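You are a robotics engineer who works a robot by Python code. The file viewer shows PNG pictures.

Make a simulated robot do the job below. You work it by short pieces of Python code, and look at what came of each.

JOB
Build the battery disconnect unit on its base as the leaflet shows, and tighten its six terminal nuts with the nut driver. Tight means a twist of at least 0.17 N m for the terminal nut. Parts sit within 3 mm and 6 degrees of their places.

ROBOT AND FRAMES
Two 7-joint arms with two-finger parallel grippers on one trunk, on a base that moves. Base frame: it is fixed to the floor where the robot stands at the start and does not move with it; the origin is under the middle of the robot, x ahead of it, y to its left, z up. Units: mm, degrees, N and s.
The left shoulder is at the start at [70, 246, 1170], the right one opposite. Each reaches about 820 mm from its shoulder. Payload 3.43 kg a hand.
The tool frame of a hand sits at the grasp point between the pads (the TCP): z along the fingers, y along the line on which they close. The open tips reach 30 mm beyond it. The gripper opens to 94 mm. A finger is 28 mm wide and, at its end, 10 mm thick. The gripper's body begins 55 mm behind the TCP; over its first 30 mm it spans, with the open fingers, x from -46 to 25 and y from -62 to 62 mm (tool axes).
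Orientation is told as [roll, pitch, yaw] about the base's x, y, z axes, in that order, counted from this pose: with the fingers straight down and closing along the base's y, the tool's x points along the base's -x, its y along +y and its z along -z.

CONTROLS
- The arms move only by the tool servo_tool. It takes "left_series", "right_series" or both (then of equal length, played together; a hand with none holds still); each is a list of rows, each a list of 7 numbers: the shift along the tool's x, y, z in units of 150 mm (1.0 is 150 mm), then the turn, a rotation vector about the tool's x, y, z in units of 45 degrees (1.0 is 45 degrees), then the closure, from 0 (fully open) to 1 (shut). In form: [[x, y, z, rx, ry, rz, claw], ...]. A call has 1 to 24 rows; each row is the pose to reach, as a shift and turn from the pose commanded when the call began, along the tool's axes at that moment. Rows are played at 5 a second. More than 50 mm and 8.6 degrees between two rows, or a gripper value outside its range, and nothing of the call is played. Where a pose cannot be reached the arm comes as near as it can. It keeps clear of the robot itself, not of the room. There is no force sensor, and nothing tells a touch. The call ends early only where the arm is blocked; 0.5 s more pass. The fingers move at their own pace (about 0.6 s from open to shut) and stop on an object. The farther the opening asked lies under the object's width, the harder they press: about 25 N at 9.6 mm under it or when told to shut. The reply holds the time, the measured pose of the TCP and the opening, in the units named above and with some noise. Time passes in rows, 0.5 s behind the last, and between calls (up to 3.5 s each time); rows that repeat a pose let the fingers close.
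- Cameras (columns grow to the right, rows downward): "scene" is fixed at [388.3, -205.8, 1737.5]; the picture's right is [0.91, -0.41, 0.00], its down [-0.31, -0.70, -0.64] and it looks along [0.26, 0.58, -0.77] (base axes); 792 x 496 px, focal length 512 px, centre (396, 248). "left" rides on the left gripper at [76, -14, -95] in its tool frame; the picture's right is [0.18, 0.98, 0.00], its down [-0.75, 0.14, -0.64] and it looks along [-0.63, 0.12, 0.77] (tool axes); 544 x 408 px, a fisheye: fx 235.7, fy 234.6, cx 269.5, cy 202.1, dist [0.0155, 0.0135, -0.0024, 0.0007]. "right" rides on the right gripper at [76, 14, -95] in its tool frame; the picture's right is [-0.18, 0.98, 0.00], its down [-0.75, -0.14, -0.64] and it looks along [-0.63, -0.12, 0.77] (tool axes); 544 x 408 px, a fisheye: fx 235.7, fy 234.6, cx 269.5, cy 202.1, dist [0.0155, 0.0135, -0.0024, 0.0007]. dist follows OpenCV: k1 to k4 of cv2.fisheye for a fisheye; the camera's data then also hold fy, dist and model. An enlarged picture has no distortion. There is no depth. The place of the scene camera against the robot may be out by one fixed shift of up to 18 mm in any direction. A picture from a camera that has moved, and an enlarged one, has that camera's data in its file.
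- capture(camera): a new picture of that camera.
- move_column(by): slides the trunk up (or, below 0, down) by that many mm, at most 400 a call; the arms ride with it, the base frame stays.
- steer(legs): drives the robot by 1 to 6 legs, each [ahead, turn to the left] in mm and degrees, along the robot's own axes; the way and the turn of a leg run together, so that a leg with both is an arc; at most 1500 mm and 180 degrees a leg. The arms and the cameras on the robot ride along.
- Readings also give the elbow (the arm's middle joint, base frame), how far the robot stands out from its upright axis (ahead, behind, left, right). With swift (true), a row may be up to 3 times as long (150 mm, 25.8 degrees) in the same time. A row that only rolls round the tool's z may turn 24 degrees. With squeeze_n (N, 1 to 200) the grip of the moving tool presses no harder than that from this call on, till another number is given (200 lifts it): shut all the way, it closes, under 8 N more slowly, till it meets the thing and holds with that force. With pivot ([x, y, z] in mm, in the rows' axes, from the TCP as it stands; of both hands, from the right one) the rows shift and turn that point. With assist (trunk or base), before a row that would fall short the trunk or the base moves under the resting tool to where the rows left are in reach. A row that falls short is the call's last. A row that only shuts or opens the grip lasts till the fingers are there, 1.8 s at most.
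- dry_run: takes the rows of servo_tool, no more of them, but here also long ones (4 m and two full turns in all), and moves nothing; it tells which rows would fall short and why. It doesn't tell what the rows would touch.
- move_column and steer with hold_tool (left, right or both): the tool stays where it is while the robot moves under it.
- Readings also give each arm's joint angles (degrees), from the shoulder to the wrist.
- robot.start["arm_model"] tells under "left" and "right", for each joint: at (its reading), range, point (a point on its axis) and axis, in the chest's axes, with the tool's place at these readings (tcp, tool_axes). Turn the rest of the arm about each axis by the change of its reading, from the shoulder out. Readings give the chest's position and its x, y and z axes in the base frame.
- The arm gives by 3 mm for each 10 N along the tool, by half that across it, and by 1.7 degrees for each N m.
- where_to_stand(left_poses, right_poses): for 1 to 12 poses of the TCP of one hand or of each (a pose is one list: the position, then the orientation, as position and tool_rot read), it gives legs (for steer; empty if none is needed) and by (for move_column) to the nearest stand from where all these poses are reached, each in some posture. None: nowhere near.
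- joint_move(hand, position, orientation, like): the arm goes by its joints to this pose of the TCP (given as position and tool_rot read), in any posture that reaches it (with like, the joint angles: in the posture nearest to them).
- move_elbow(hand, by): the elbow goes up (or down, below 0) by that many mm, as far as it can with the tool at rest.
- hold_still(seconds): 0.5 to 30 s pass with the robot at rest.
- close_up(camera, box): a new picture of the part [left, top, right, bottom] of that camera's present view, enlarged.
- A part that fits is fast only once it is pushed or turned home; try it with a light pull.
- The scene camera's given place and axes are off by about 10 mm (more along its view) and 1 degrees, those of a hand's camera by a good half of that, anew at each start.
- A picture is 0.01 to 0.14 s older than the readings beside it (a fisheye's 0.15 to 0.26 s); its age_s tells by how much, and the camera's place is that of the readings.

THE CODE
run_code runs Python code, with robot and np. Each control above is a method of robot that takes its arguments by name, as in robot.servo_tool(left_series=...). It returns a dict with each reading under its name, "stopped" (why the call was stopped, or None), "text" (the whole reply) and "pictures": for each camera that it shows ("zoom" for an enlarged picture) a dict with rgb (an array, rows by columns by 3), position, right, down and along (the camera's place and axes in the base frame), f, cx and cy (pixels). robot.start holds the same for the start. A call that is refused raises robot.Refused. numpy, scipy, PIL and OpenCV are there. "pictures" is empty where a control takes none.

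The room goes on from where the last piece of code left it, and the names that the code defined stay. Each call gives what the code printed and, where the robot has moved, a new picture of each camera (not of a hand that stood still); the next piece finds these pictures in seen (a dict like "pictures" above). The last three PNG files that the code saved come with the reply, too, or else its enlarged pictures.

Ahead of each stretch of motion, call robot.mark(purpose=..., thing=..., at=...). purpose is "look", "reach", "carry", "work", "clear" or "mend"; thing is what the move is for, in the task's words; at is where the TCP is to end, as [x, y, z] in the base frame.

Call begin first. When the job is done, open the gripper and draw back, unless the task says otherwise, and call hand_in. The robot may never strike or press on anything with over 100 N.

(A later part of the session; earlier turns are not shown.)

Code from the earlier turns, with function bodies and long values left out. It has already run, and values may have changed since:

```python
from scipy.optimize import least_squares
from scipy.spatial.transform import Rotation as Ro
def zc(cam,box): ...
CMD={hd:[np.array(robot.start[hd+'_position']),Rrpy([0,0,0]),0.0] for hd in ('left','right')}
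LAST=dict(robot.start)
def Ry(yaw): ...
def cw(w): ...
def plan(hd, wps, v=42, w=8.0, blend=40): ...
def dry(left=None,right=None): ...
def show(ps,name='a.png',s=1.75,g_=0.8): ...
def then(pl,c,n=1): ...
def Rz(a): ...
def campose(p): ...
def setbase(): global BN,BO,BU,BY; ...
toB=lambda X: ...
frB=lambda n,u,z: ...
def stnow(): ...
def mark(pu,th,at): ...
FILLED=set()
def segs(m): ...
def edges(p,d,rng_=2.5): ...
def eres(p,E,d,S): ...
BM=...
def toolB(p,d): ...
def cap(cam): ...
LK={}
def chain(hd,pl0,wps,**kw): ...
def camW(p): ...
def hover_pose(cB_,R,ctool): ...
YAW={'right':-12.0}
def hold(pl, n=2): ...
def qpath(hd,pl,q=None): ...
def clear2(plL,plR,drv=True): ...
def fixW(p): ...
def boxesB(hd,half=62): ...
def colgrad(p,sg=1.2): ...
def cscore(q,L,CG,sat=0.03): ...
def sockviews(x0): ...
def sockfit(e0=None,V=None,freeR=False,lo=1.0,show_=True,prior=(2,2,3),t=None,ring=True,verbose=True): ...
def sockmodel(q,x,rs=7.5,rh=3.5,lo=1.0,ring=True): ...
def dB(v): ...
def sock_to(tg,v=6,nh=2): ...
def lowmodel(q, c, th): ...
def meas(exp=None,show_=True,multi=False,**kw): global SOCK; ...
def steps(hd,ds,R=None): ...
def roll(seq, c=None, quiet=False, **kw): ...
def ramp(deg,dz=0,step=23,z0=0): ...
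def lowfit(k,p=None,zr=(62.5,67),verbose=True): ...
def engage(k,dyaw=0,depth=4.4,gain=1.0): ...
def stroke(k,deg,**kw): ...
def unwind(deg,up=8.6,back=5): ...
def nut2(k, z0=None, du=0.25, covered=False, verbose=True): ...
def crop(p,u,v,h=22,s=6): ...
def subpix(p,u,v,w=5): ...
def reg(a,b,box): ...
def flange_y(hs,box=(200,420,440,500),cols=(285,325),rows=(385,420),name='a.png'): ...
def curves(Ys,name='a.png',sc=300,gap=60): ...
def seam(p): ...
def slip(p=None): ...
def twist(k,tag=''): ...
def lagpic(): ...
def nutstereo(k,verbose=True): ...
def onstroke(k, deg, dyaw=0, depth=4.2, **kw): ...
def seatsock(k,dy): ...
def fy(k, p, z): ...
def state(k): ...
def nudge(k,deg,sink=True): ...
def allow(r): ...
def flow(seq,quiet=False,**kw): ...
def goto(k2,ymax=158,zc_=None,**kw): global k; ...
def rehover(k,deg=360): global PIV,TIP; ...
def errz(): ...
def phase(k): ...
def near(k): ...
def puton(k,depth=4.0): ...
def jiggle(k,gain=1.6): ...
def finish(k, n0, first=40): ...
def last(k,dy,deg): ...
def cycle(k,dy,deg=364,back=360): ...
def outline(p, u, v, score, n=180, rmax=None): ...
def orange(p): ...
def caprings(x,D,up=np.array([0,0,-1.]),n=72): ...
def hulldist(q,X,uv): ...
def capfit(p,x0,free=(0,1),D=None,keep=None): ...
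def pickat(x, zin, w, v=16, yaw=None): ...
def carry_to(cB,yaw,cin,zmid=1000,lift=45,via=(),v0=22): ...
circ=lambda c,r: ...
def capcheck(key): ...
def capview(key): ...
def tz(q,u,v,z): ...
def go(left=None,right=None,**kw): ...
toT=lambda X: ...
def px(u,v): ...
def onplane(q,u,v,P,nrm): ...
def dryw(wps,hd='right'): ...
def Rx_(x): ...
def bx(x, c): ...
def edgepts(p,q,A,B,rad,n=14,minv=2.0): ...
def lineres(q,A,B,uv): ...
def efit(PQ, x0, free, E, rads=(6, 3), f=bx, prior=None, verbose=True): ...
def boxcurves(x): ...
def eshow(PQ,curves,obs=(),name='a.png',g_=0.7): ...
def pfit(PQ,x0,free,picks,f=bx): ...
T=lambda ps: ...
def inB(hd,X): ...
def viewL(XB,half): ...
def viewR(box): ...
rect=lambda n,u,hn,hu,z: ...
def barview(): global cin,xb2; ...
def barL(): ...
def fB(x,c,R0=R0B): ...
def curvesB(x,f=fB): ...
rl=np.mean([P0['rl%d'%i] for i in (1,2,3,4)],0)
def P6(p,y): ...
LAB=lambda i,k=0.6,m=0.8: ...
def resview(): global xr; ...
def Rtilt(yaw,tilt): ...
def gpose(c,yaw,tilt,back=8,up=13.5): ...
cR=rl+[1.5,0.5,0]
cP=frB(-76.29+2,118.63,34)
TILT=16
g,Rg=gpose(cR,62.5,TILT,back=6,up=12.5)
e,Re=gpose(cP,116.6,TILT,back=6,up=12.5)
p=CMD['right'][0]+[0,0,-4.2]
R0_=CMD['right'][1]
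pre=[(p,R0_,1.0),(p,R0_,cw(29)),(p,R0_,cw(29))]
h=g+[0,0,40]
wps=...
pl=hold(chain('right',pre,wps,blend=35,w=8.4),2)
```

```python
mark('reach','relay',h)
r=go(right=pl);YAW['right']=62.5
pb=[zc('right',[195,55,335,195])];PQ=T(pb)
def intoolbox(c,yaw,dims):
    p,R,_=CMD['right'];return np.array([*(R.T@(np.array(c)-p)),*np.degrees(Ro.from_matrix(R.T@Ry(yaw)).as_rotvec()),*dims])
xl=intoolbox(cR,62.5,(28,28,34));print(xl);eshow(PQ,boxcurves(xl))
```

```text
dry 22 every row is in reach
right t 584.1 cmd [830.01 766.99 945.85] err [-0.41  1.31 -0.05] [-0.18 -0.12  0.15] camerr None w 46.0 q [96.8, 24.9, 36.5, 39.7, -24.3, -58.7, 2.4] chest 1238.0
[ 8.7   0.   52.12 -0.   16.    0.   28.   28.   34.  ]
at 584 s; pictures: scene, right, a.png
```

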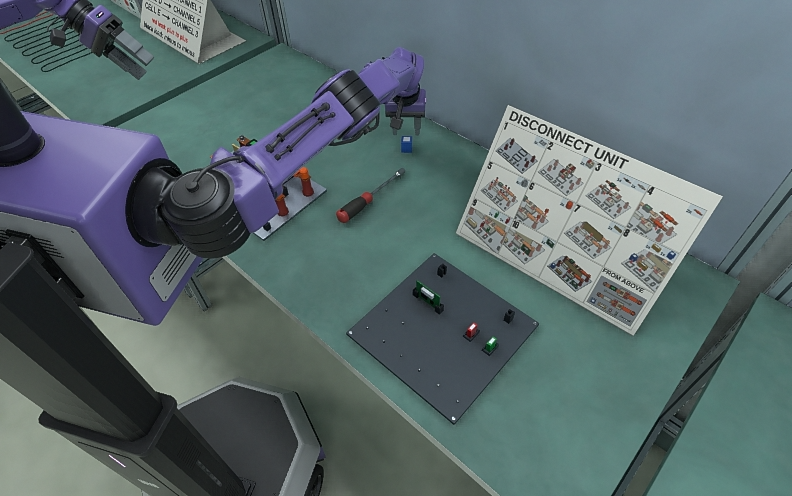

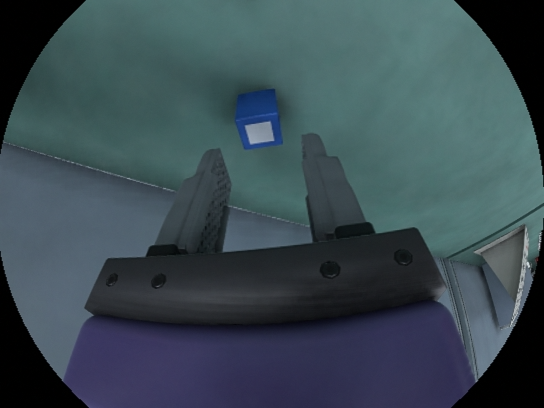

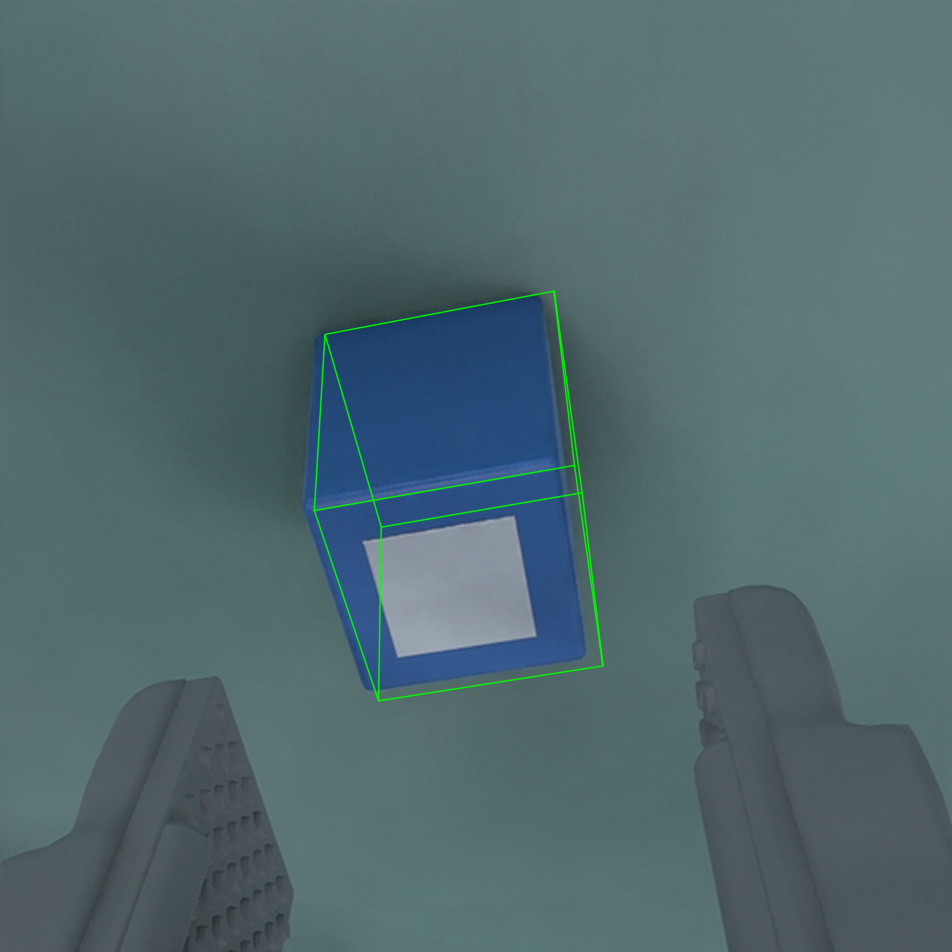

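```python
def fW(x,c): return x[:3]+(np.atleast_2d(np.array(c,float))*[x[6]/2,x[7]/2,x[8]])@Ry(x[5]).T
PW=[(pb[0],camW(pb[0]))]
xw=pfit(PW,[*cR,0,0,62.5,28,28,34],(0,1,2,5),[(0,(.6,-.6,0),363,541),(0,(.6,.6,0),514,517),(0,(-.6,-.6,0),398,657),(0,(-.6,.6,0),536,636)],f=fW)
xw,obs=efit(PW,xw,(0,1,2,5),LAB(0),rads=(4,3),f=fW)
xw,obs2=efit(PW,xw,(8,),[(0,(1,-.7,1),(1,.7,1))],rads=(7,3),f=fW)
eshow(PW,curvesB(xw,fW),obs+obs2)
```

```text
pfit [834.04 771.22 893.01   0.     0.    62.06  28.    28.    34.  ] [ 0.   0.3  0.2 -0.1 -0.2 -0.  -0.  -0.2]
fit [833.72 770.77 893.61   0.     0.    62.12  28.    28.    34.  ] sd [0.15 0.19 0.29 0.28] med 0.15 per edge [(14, -0.1), (14, 0.1), (14, -0.2), (14, 0.2)]
fit [833.72 770.77 893.61   0.     0.    62.12  28.    28.    32.74] sd [0.08] med 0.02 per edge [(14, -0.0)]
at 584 s; pictures: a.png
```

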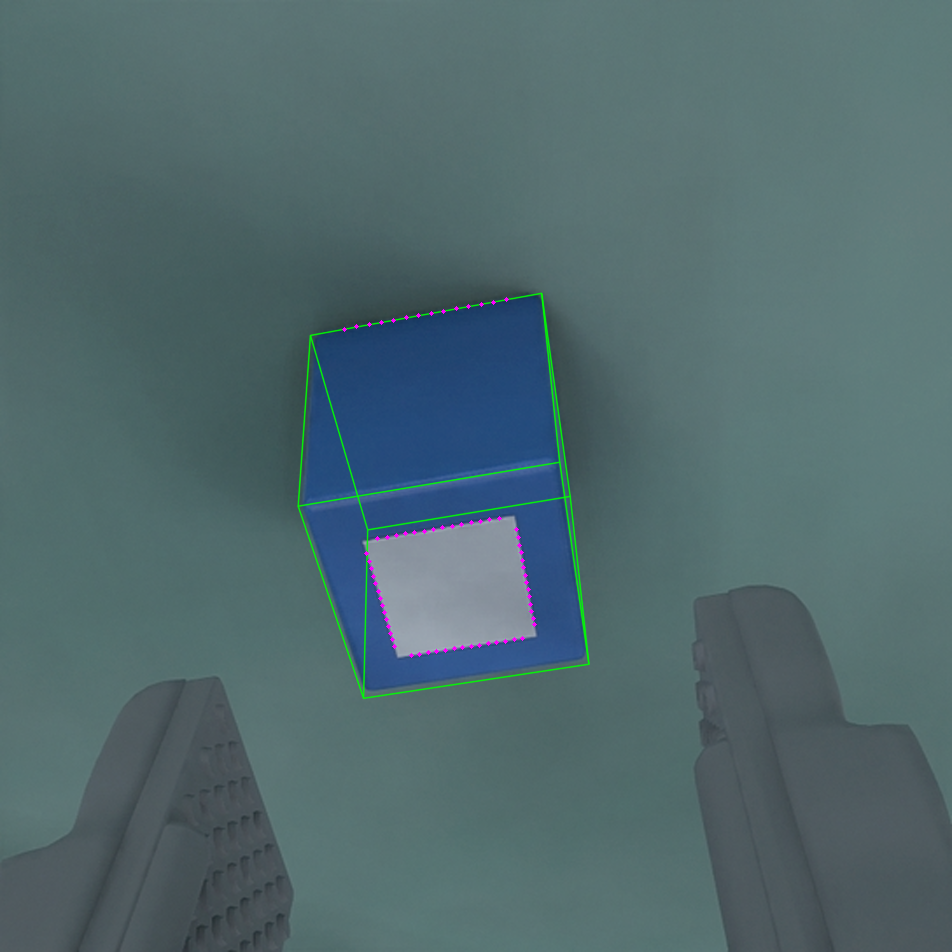

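```python
g,Rg=gpose(xw[:3],62.1,TILT,back=6,up=13)
pl=hold(plan('right',[(g,Rg,cw(39),16)],w=8.4),1);mark('reach','relay',g)
r=go(right=then(pl,1.0,1));YAW['right']=62.1
pb=[zc('right',[200,70,330,200])];PQ=T(pb)
xl=intoolbox(xw[:3],62.1,(28,28,34));print(xl)
xl,obs=efit(PQ,xl,(0,1,2,5),LAB(0),rads=(9,4,3));eshow(PQ,boxcurves(xl),obs)
```

```text
dry 6 every row is in reach
right t 585.9 cmd [830.91 765.47 906.61] err [-0.21  0.23 -0.11] [-0.27 -0.08  0.05] camerr None w 26.9 q [89.5, 22.3, 37.8, 32.1, -22.4, -57.6, -0.8] chest 1238.0
[-2.18 -0.   14.15  0.   16.    0.   28.   28.   34.  ]
fit [-0.63  0.07 12.33  0.   16.   -0.05 28.   28.   34.  ] sd [0.16 0.04 0.24 0.25] med 0.37 per edge [(14, -0.3), (14, 0.2), (14, -0.5), (14, 0.5)]
at 586 s; pictures: scene, right, a.png
```

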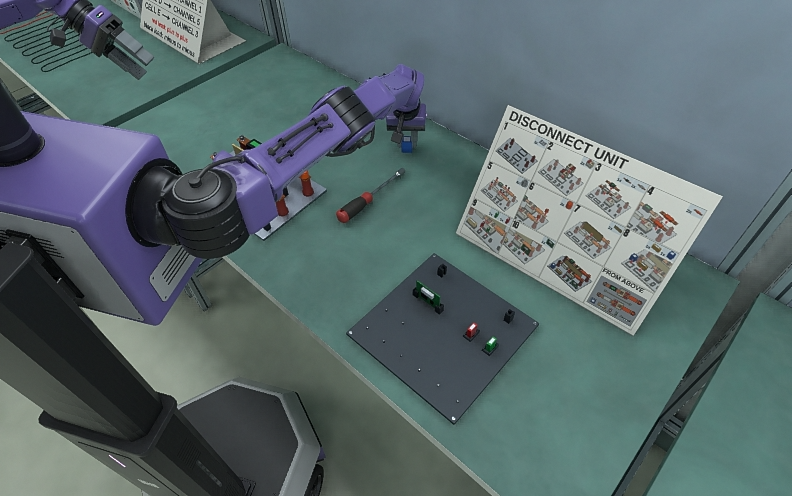

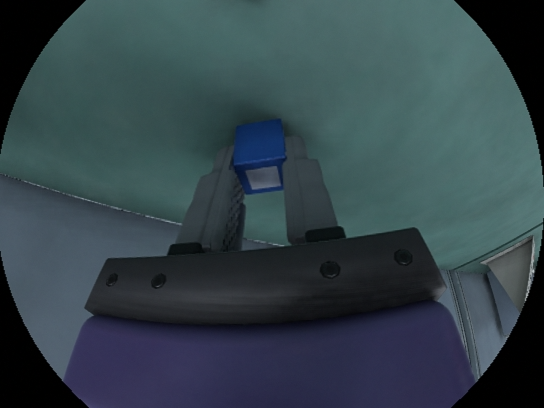

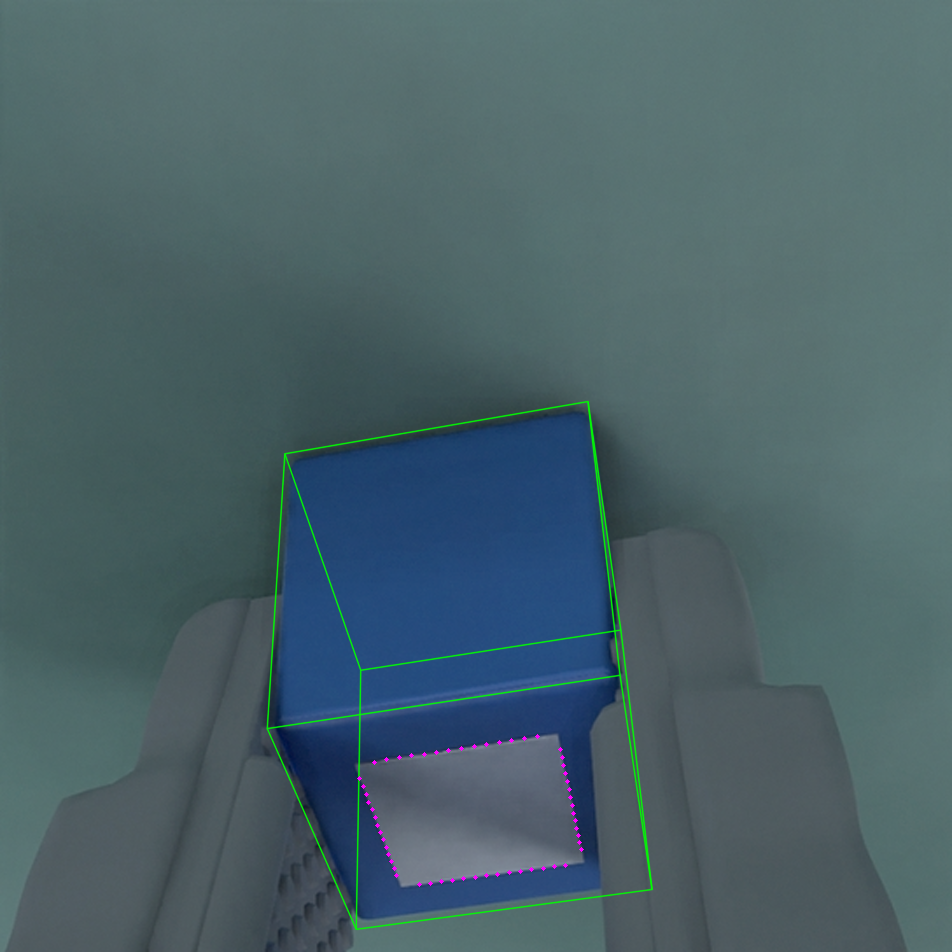

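```python
xl[:3]=[-1.6,-0.1,13.8];xl[8]=34.2;cin=bx(xl,(0,0,1))[0];print(cin)
off=np.array([-2.2,0.4,-0.8]);Re=Rtilt(116.5,-TILT)
ph=hover_pose([-76.29,118.63,21],Re,cin);p=CMD['right'][0]
wps=[(p+[0,0,42],None,None,22),((700,790,1000),Rtilt(76,-TILT),None,45),((470,835,1018),Rtilt(101,-TILT),None,45),(ph+dB([22,-8,78]),Rtilt(115,-TILT),None,42),(ph+[0,0,36],Re,None,30),(ph,Re,None,15)]
pl=hold(plan('right',wps,blend=35,w=8.4),2)
print([toB(a[0]+a[1]@cin).round() for a in pl]);print(clear2([tuple(CMD['left'])],pl,False))
d=dry(right=pl)
```

```text
[ 7.83 -0.1  46.68]
[array([ 351., -209.,    0.]), array([ 351., -209.,   20.]), array([ 336., -197.,   43.]), array([ 302., -171.,   59.]), array([ 269., -146.,   75.]), array([ 234., -119.,   86.]), array([198., -92.,  91.]), array([163., -64.,  94.]), array([127., -37.,  98.]), array([ 91.,  -9., 101.]), array([ 56.,  18., 103.]), array([ 24.,  46., 103.]), array([ -8.,  73., 102.]), array([-40., 100., 100.]), array([-62., 114.,  80.]), array([-73., 118.,  55.]), array([-74., 118.,  40.]), array([-74., 118.,  27.]), array([-74., 118.,  22.]), array([-74., 118.,  22.]), array([-74., 118.,  22.])]
[498. 495. 472. 428. 383. 339. 296. 254. 214. 177. 142. 112.  91.  72.  70.  72.  77.  80.  81.  81.  81.]
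dry 21 every row is in reach
at 586 s; pictures: scene
```

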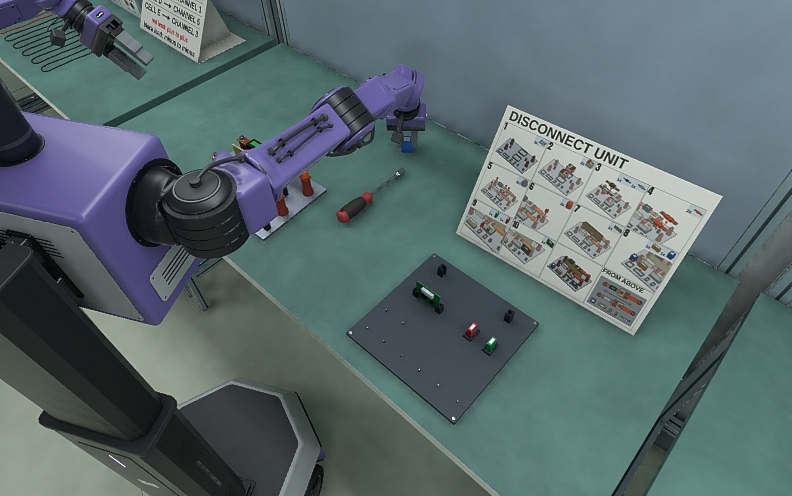

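```python
mark('carry','relay to its frame',ph)
r=go(right=pl);YAW['right']=116.5
show([cap('right'),cap('left')],'a.png')
```

```text
dry 21 every row is in reach
right t 590.3 cmd [308.79 867.15 935.45] err [-1.59 -0.05 -0.95] [-0.31 -0.05  0.13] camerr None w 26.9 q [116.3, -11.4, 43.3, 89.4, -45.9, -34.0, 17.4] chest 1236.3
at 590 s; pictures: scene, right, a.png
```

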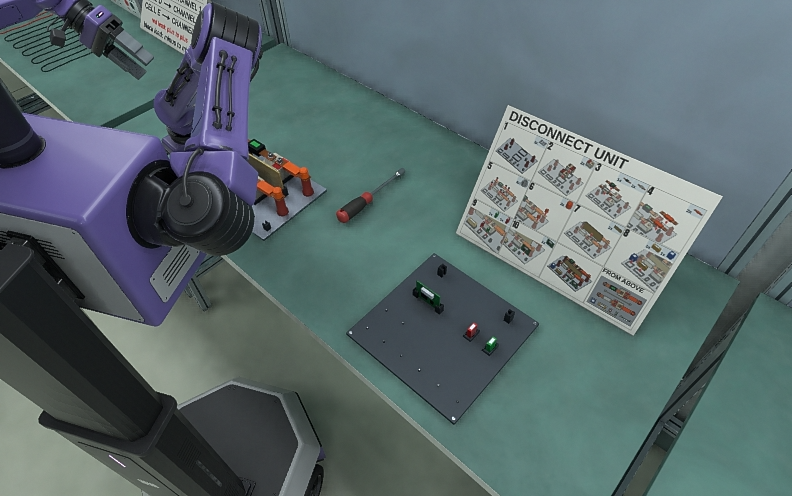

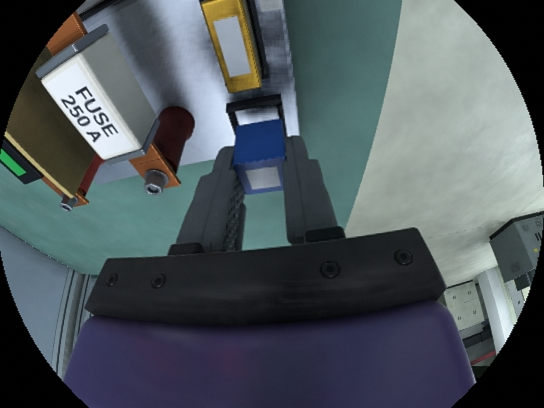

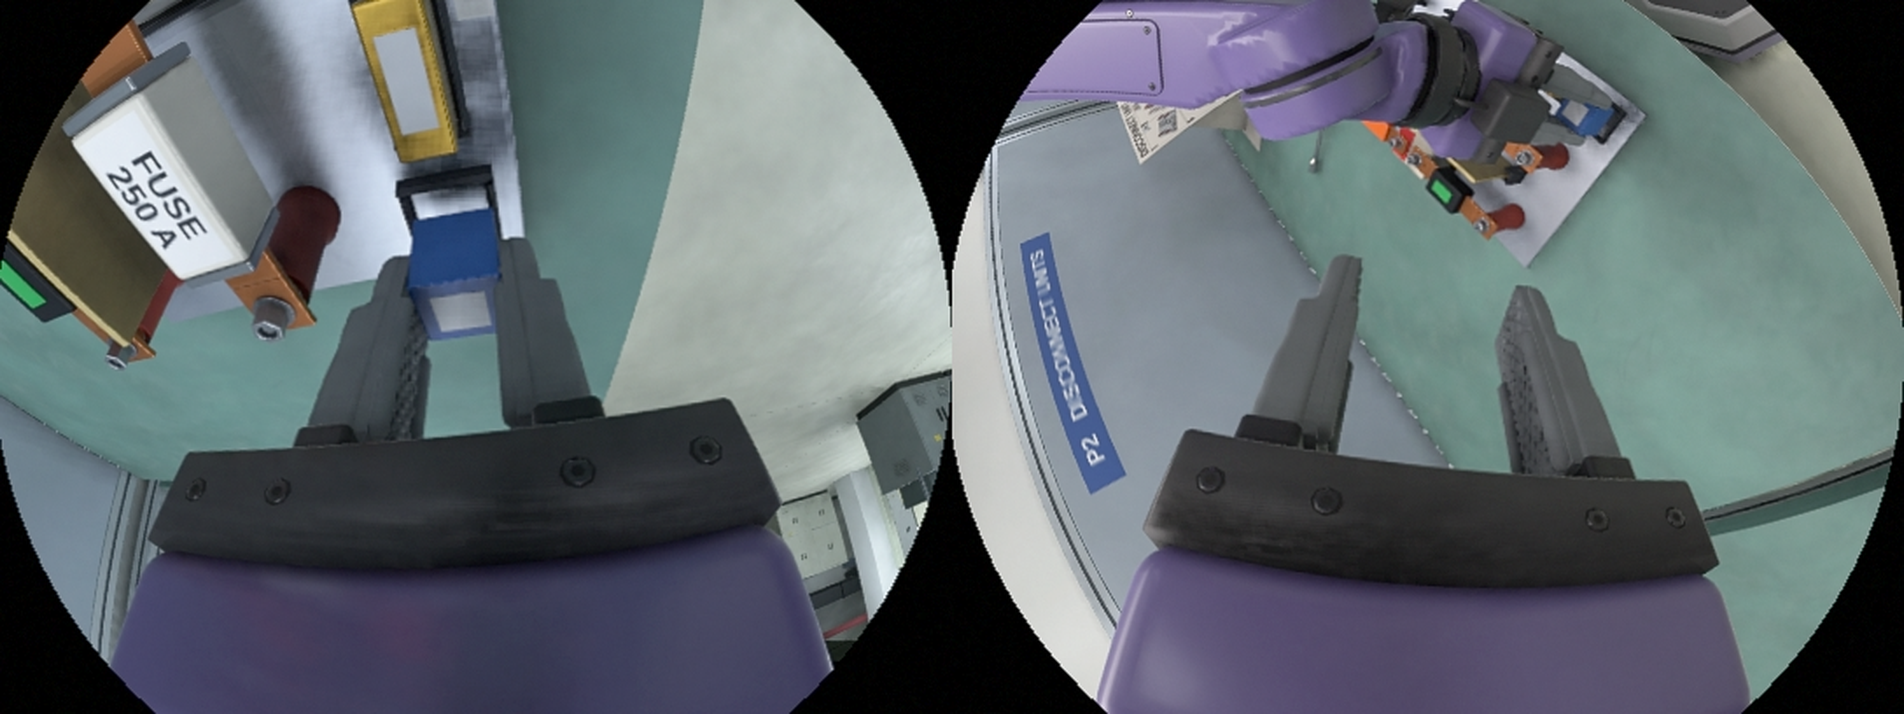

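```python
def locate2(hd,boxes,d0,rot=None,sr=0.08,st_=1.2):
    ps=[fixW(zc(hd,b)) for b in boxes];S=segs(BM);d=np.array(d0,float);dp=d.copy()
    for rg_ in (2.0,1.0,0.6):
        Es=[(p,edges(p,d,rg_)) for p in ps];Es=[(p,E) for p,E in Es if len(E)]
        f=lambda x:np.concatenate([np.clip(eres(p,E,x,S),-50,50) for p,E in Es])
        def F(x):
            r=f(x);r=np.sign(r)*np.sqrt(2*np.log1p((r/1.5)**2))*1.5/np.sqrt(2)
            return np.concatenate([r,(x-dp)/np.array([st_]*3+[sr]*3)])
        s=least_squares(F,d);d=s.x
    sd=np.sqrt(np.diag(np.linalg.inv(s.jac.T@s.jac)));t,Rt=toolB(ps[0],d);cB=toB(CMD[hd][0])
    LK[hd]=dict(ps=ps,d=d,t=t,R=Rt,off=t-cB,dR=Rt@(Rz(BY).T@CMD[hd][1]).T)
    print(hd,'n',len(s.fun)-6,'med',np.median(abs(s.fun)).round(2),'d',d.round(2),'sd',sd.round(2),'toolB',t.round(2),'off',(t-cB).round(2));return t,Rt
BOXL=[[340,40,420,120],[280,90,360,170],[320,60,400,140]];DLL=[-3.8,2.3,-1.4,-0.12,-0.33,-0.09]
locate2('left',BOXL,DLL)
BOXR2=[[215,0,315,100],[215,70,305,160],[90,110,230,250]]
locate2('right',BOXR2,[-2.4,1.0,-1.0,-0.2,0,0.15],sr=0.12)
def relview():
    V=[viewR([205,80,325,200]),viewL((-76,118,20),20)]
    eshow(V,[inB('right',c) for c in boxcurves(xl)]+[rect(-76.29,118.63,14.44+3.89,14.44+3.89,0),rect(-76.29,118.63,14.44,14.44,0)],g_=0.5)
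    print('foot',inB('right',bx(xl,[(1,0,1),(0,0,1),(-1,0,1)])));return V
V=relview()
```

```text
left n 49 med 0.28 d [-4.16  2.71 -0.8  -0.12 -0.31 -0.12] sd [0.41 0.41 0.44 0.07 0.07 0.04] toolB [-59.91 226.79 293.16] off [-3.82  2.34 -0.22]
right n 30 med 0.36 d [-3.37  2.8  -2.53 -0.17  0.07  0.21] sd [0.28 0.45 0.31 0.11 0.1  0.08] toolB [-78.   115.55  66.  ] off [-3.8   2.66 -2.82]
foot [[-77.93 106.75  19.  ]
 [-77.96 120.75  18.96]
 [-78.   134.75  18.92]]
at 590 s; pictures: a.png
```

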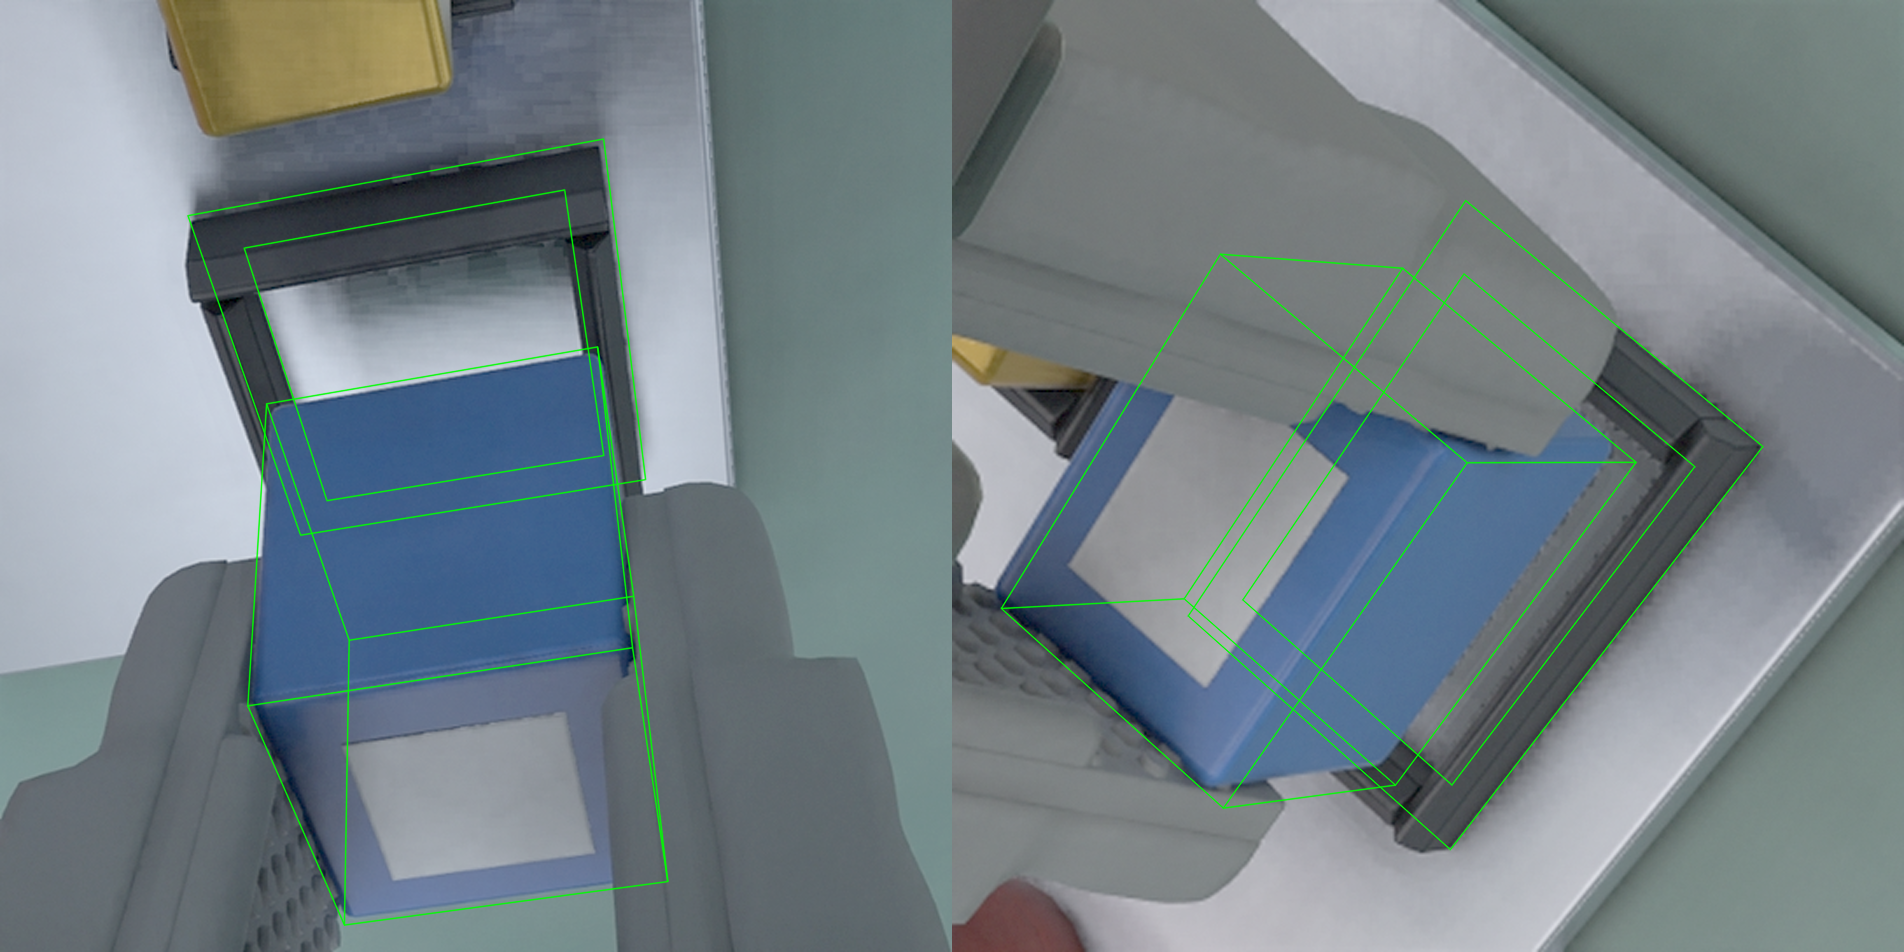

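```python
x0=np.array([-76.5,118.5,55,0,0,0,28,28,34.2])
print(fB(x0,[(1,0,0),(0,1,0)]))
EL=lambda i:[(i,(-.45,.6,0),(.5,.6,0)),(i,(.6,-.48,0),(.6,.48,0)),(i,(-.6,-.1,0),(-.6,.48,0)),(i,(.55,-.6,0),(.25,-.6,0))]
x1=pfit(V,x0,(0,1),[(1,(-.6,.6,0),118,566),(1,(.6,.6,0),255,687),(1,(.6,-.6,0),396,478)],f=fB)
x1,obs=efit(V,x1,(0,1,5),EL(1),rads=(4,3),f=fB)
x2,obs=efit(V,x1,(0,1,2,5),EL(1)+LAB(0),rads=(12,4,3),f=fB)
eshow(V,curvesB(x2),obs,g_=0.5)
print('label in tool by the right camera',LK['right']['R'].T@(x2[:3]-LK['right']['t']))
```

```text
[[-76.5 132.5  55. ]
 [-62.5 118.5  55. ]]
pfit [-78.47 119.59  55.     0.     0.     0.    28.    28.    34.2 ] [ 0.  -0.2 -0.7  0.2  0.6 -0.1]
fit [-78.42 119.44  55.     0.     0.     0.12  28.    28.    34.2 ] sd [0.03 0.03 0.26] med 0.08 per edge [(14, 0.0), (14, -0.3), (14, 0.3), (14, 0.0)]
fit [-78.3  119.31  54.63   0.     0.     0.19  28.    28.    34.2 ] sd [0.02 0.02 0.03 0.21] med 0.35 per edge [(14, -0.0), (14, -0.3), (14, 0.4), (14, 0.2), (14, -2.4), (14, 0.5), (14, 0.3), (14, -0.4)]
label in tool by the right camera [-0.52  0.28 11.96]
at 590 s; pictures: a.png
```

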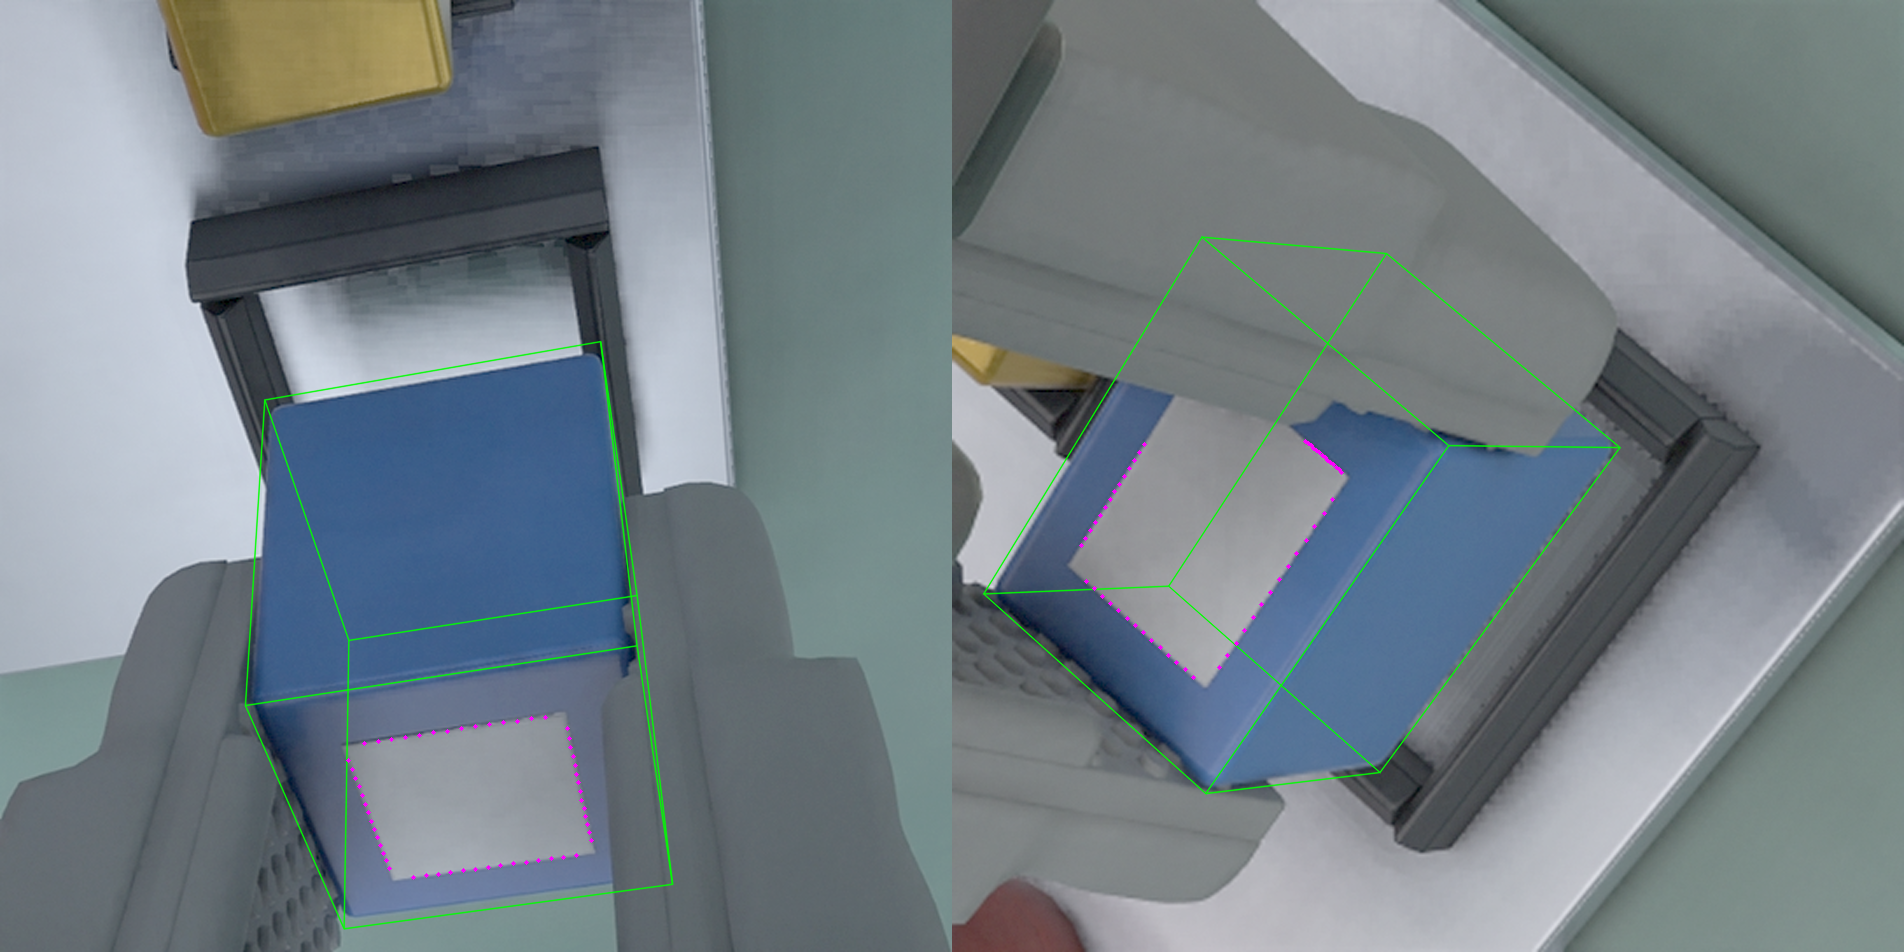

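```python
p0=CMD['right'][0].copy();d=(1.8,-0.3)
mark('carry','relay into its frame',p0+dB([*d,-20.5]))
r=go(right=steps('right',[(*d,-2.5),(*d,-6),(*d,-9.5),(*d,-13),(*d,-16),(*d,-17)]))
def relview(xr0,dz):
    locate2('left',BOXL,DLL);V=[viewR([205,80,325,200]),viewL((-76,118,20),20)]
    x=np.array(xr0,float);x[2]=dz
    x,obs=efit(V,x,(0,1,5),EL(1),rads=(12,4,3),f=fB)
    eshow(V,[],obs,g_=0.5);return x
x3=relview([-76.3,118.6,0,0,0,0,28,28,34.2],54.6+LAST['right_position'][2]-934.5)
```

```text
dry 6 every row is in reach
right t 591.8 cmd [310.53 867.69 918.45] err [-1.53 -0.59  1.55] [-0.14 -0.18  0.07] camerr None w 27.0 q [114.5, -12.3, 41.9, 88.1, -46.8, -32.5, 16.9] chest 1235.6
left n 41 med 0.17 d [-4.33  1.94 -1.02 -0.1  -0.34 -0.18] sd [0.47 0.43 0.65 0.07 0.07 0.05] toolB [-60.07 225.96 292.98] off [-3.97  1.52 -0.4 ]
fit [-75.88 118.62  40.1    0.     0.     0.07  28.    28.    34.2 ] sd [0.03 0.03 0.26] med 0.1 per edge [(14, 0.0), (14, -0.3), (14, 0.2), (14, 0.0)]
at 592 s; pictures: scene, right, a.png
```

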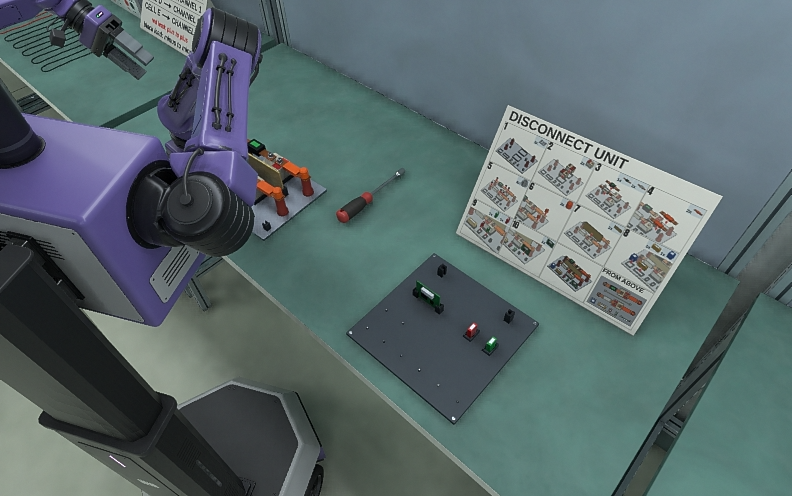

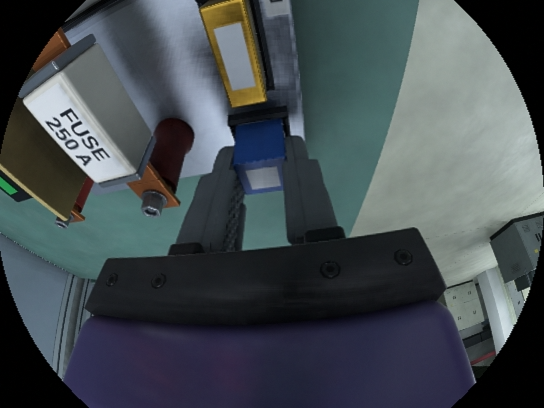

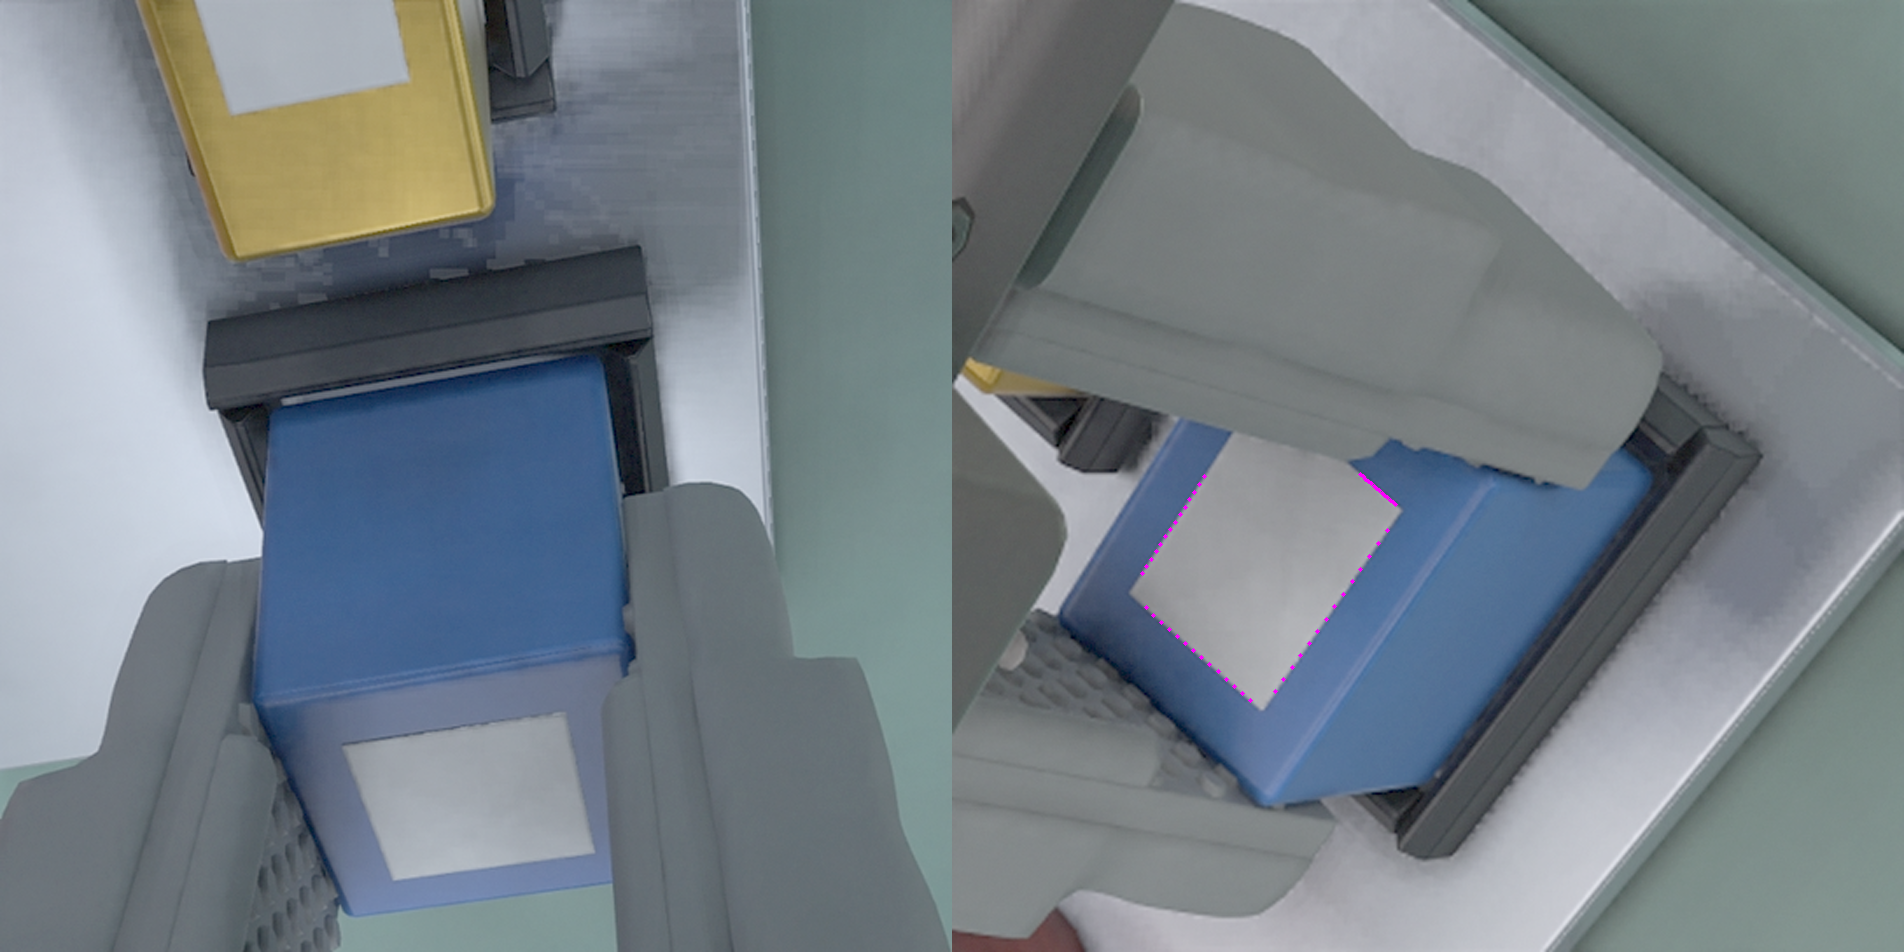

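```python
mark('work','press relay home',CMD['right'][0]+[0,0,-4])
r=go(right=steps('right',[(-0.2,0,-2.6),(-0.2,0,-5),(-0.2,0,-7.2),(-0.2,0,-9.2),(-0.2,0,-11)]))
x3=relview([-76.3,118.6,0,0,0,0,28,28,34.2],54.6+LAST['right_position'][2]-934.5)
```

```text
dry 5 every row is in reach
right t 593.1 cmd [310.35 867.6  907.45] err [-1.15 -0.2   6.35] [ 0.13 -0.26  0.12] camerr None w 27.0 q [113.8, -12.9, 41.1, 87.7, -47.3, -31.4, 16.9] chest 1236.0
left n 39 med 0.21 d [-4.79  1.6  -0.65 -0.1  -0.34 -0.17] sd [0.48 0.44 0.65 0.07 0.07 0.05] toolB [-60.53 225.61 293.35] off [-4.43  1.17 -0.03]
fit [-76.06 118.54  33.9    0.     0.     0.02  28.    28.    34.2 ] sd [0.03 0.03 0.26] med 0.1 per edge [(14, 0.1), (14, -0.2), (14, 0.2), (14, 0.0)]
at 593 s; pictures: scene, right, a.png
```

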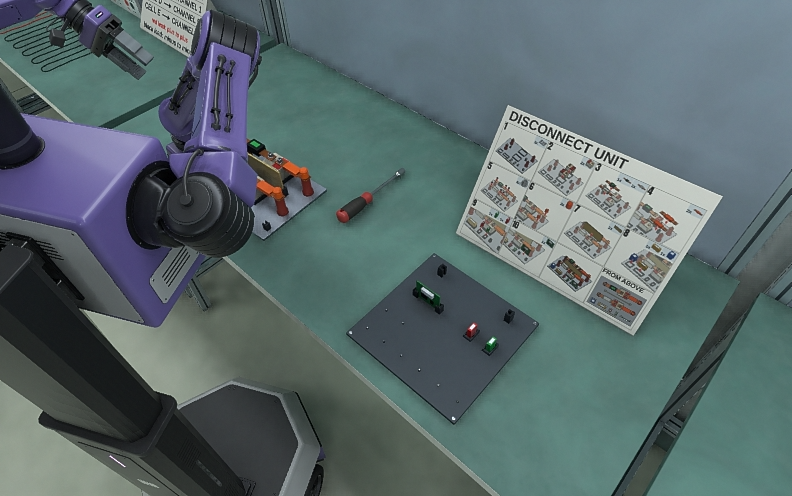

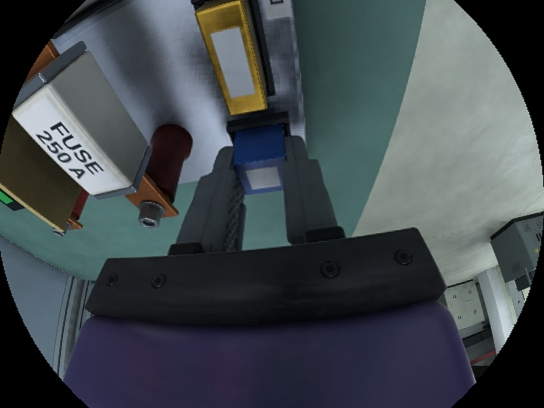

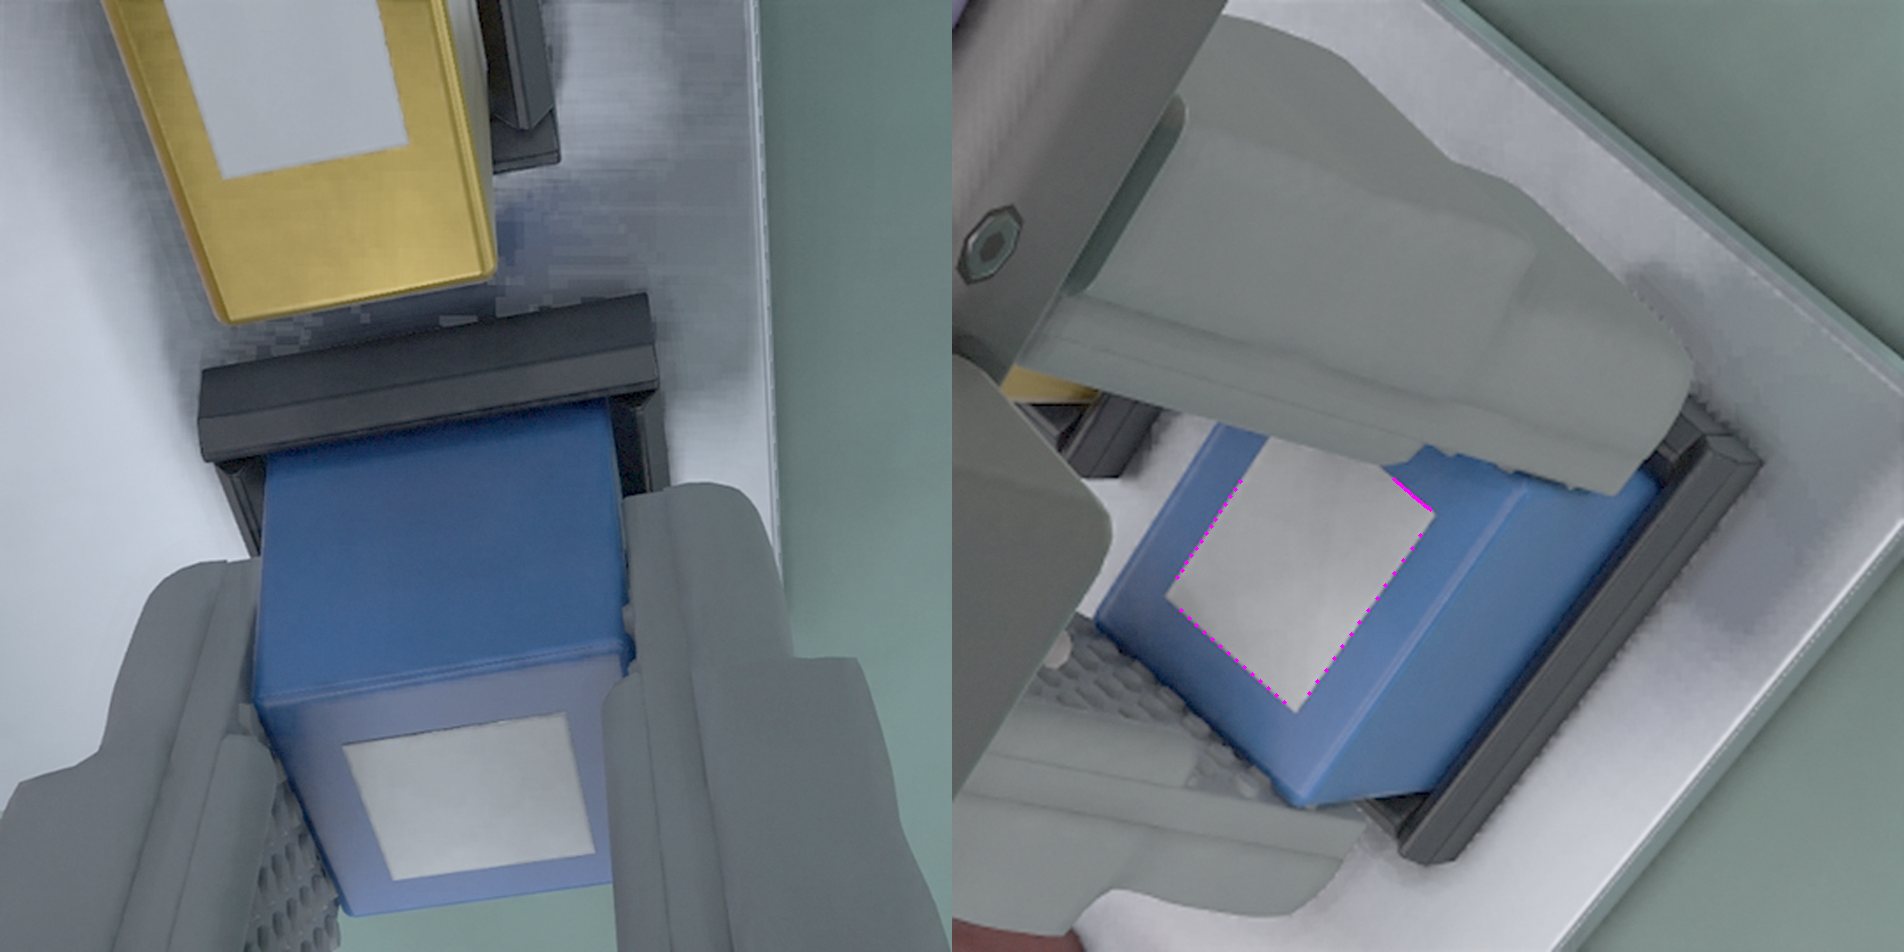

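```python
mark('work','light pull on relay',CMD['right'][0]+[0,0,9.7])
r=go(right=steps('right',[(0,0,4),(0,0,7.3),(0,0,9.5),(0,0,9.8)]))
x3=relview([-76.3,118.6,0,0,0,0,28,28,34.2],34)
```

```text
dry 4 every row is in reach
right t 594.0 cmd [310.35 867.6  917.25] err [-1.15  0.1  -3.35] [-0.09 -0.26  0.15] camerr None w 27.0 q [114.2, -12.8, 41.2, 88.0, -47.0, -31.6, 16.9] chest 1236.3
left n 38 med 0.17 d [-4.09  2.08 -1.42 -0.1  -0.33 -0.17] sd [0.47 0.42 0.65 0.07 0.07 0.05] toolB [-59.84 226.11 292.57] off [-3.74  1.66 -0.81]
fit [-75.98 118.64  34.     0.     0.    -0.04  28.    28.    34.2 ] sd [0.03 0.03 0.26] med 0.05 per edge [(14, 0.0), (14, -0.1), (14, 0.2), (14, 0.0)]
at 594 s; pictures: scene, a.png
```

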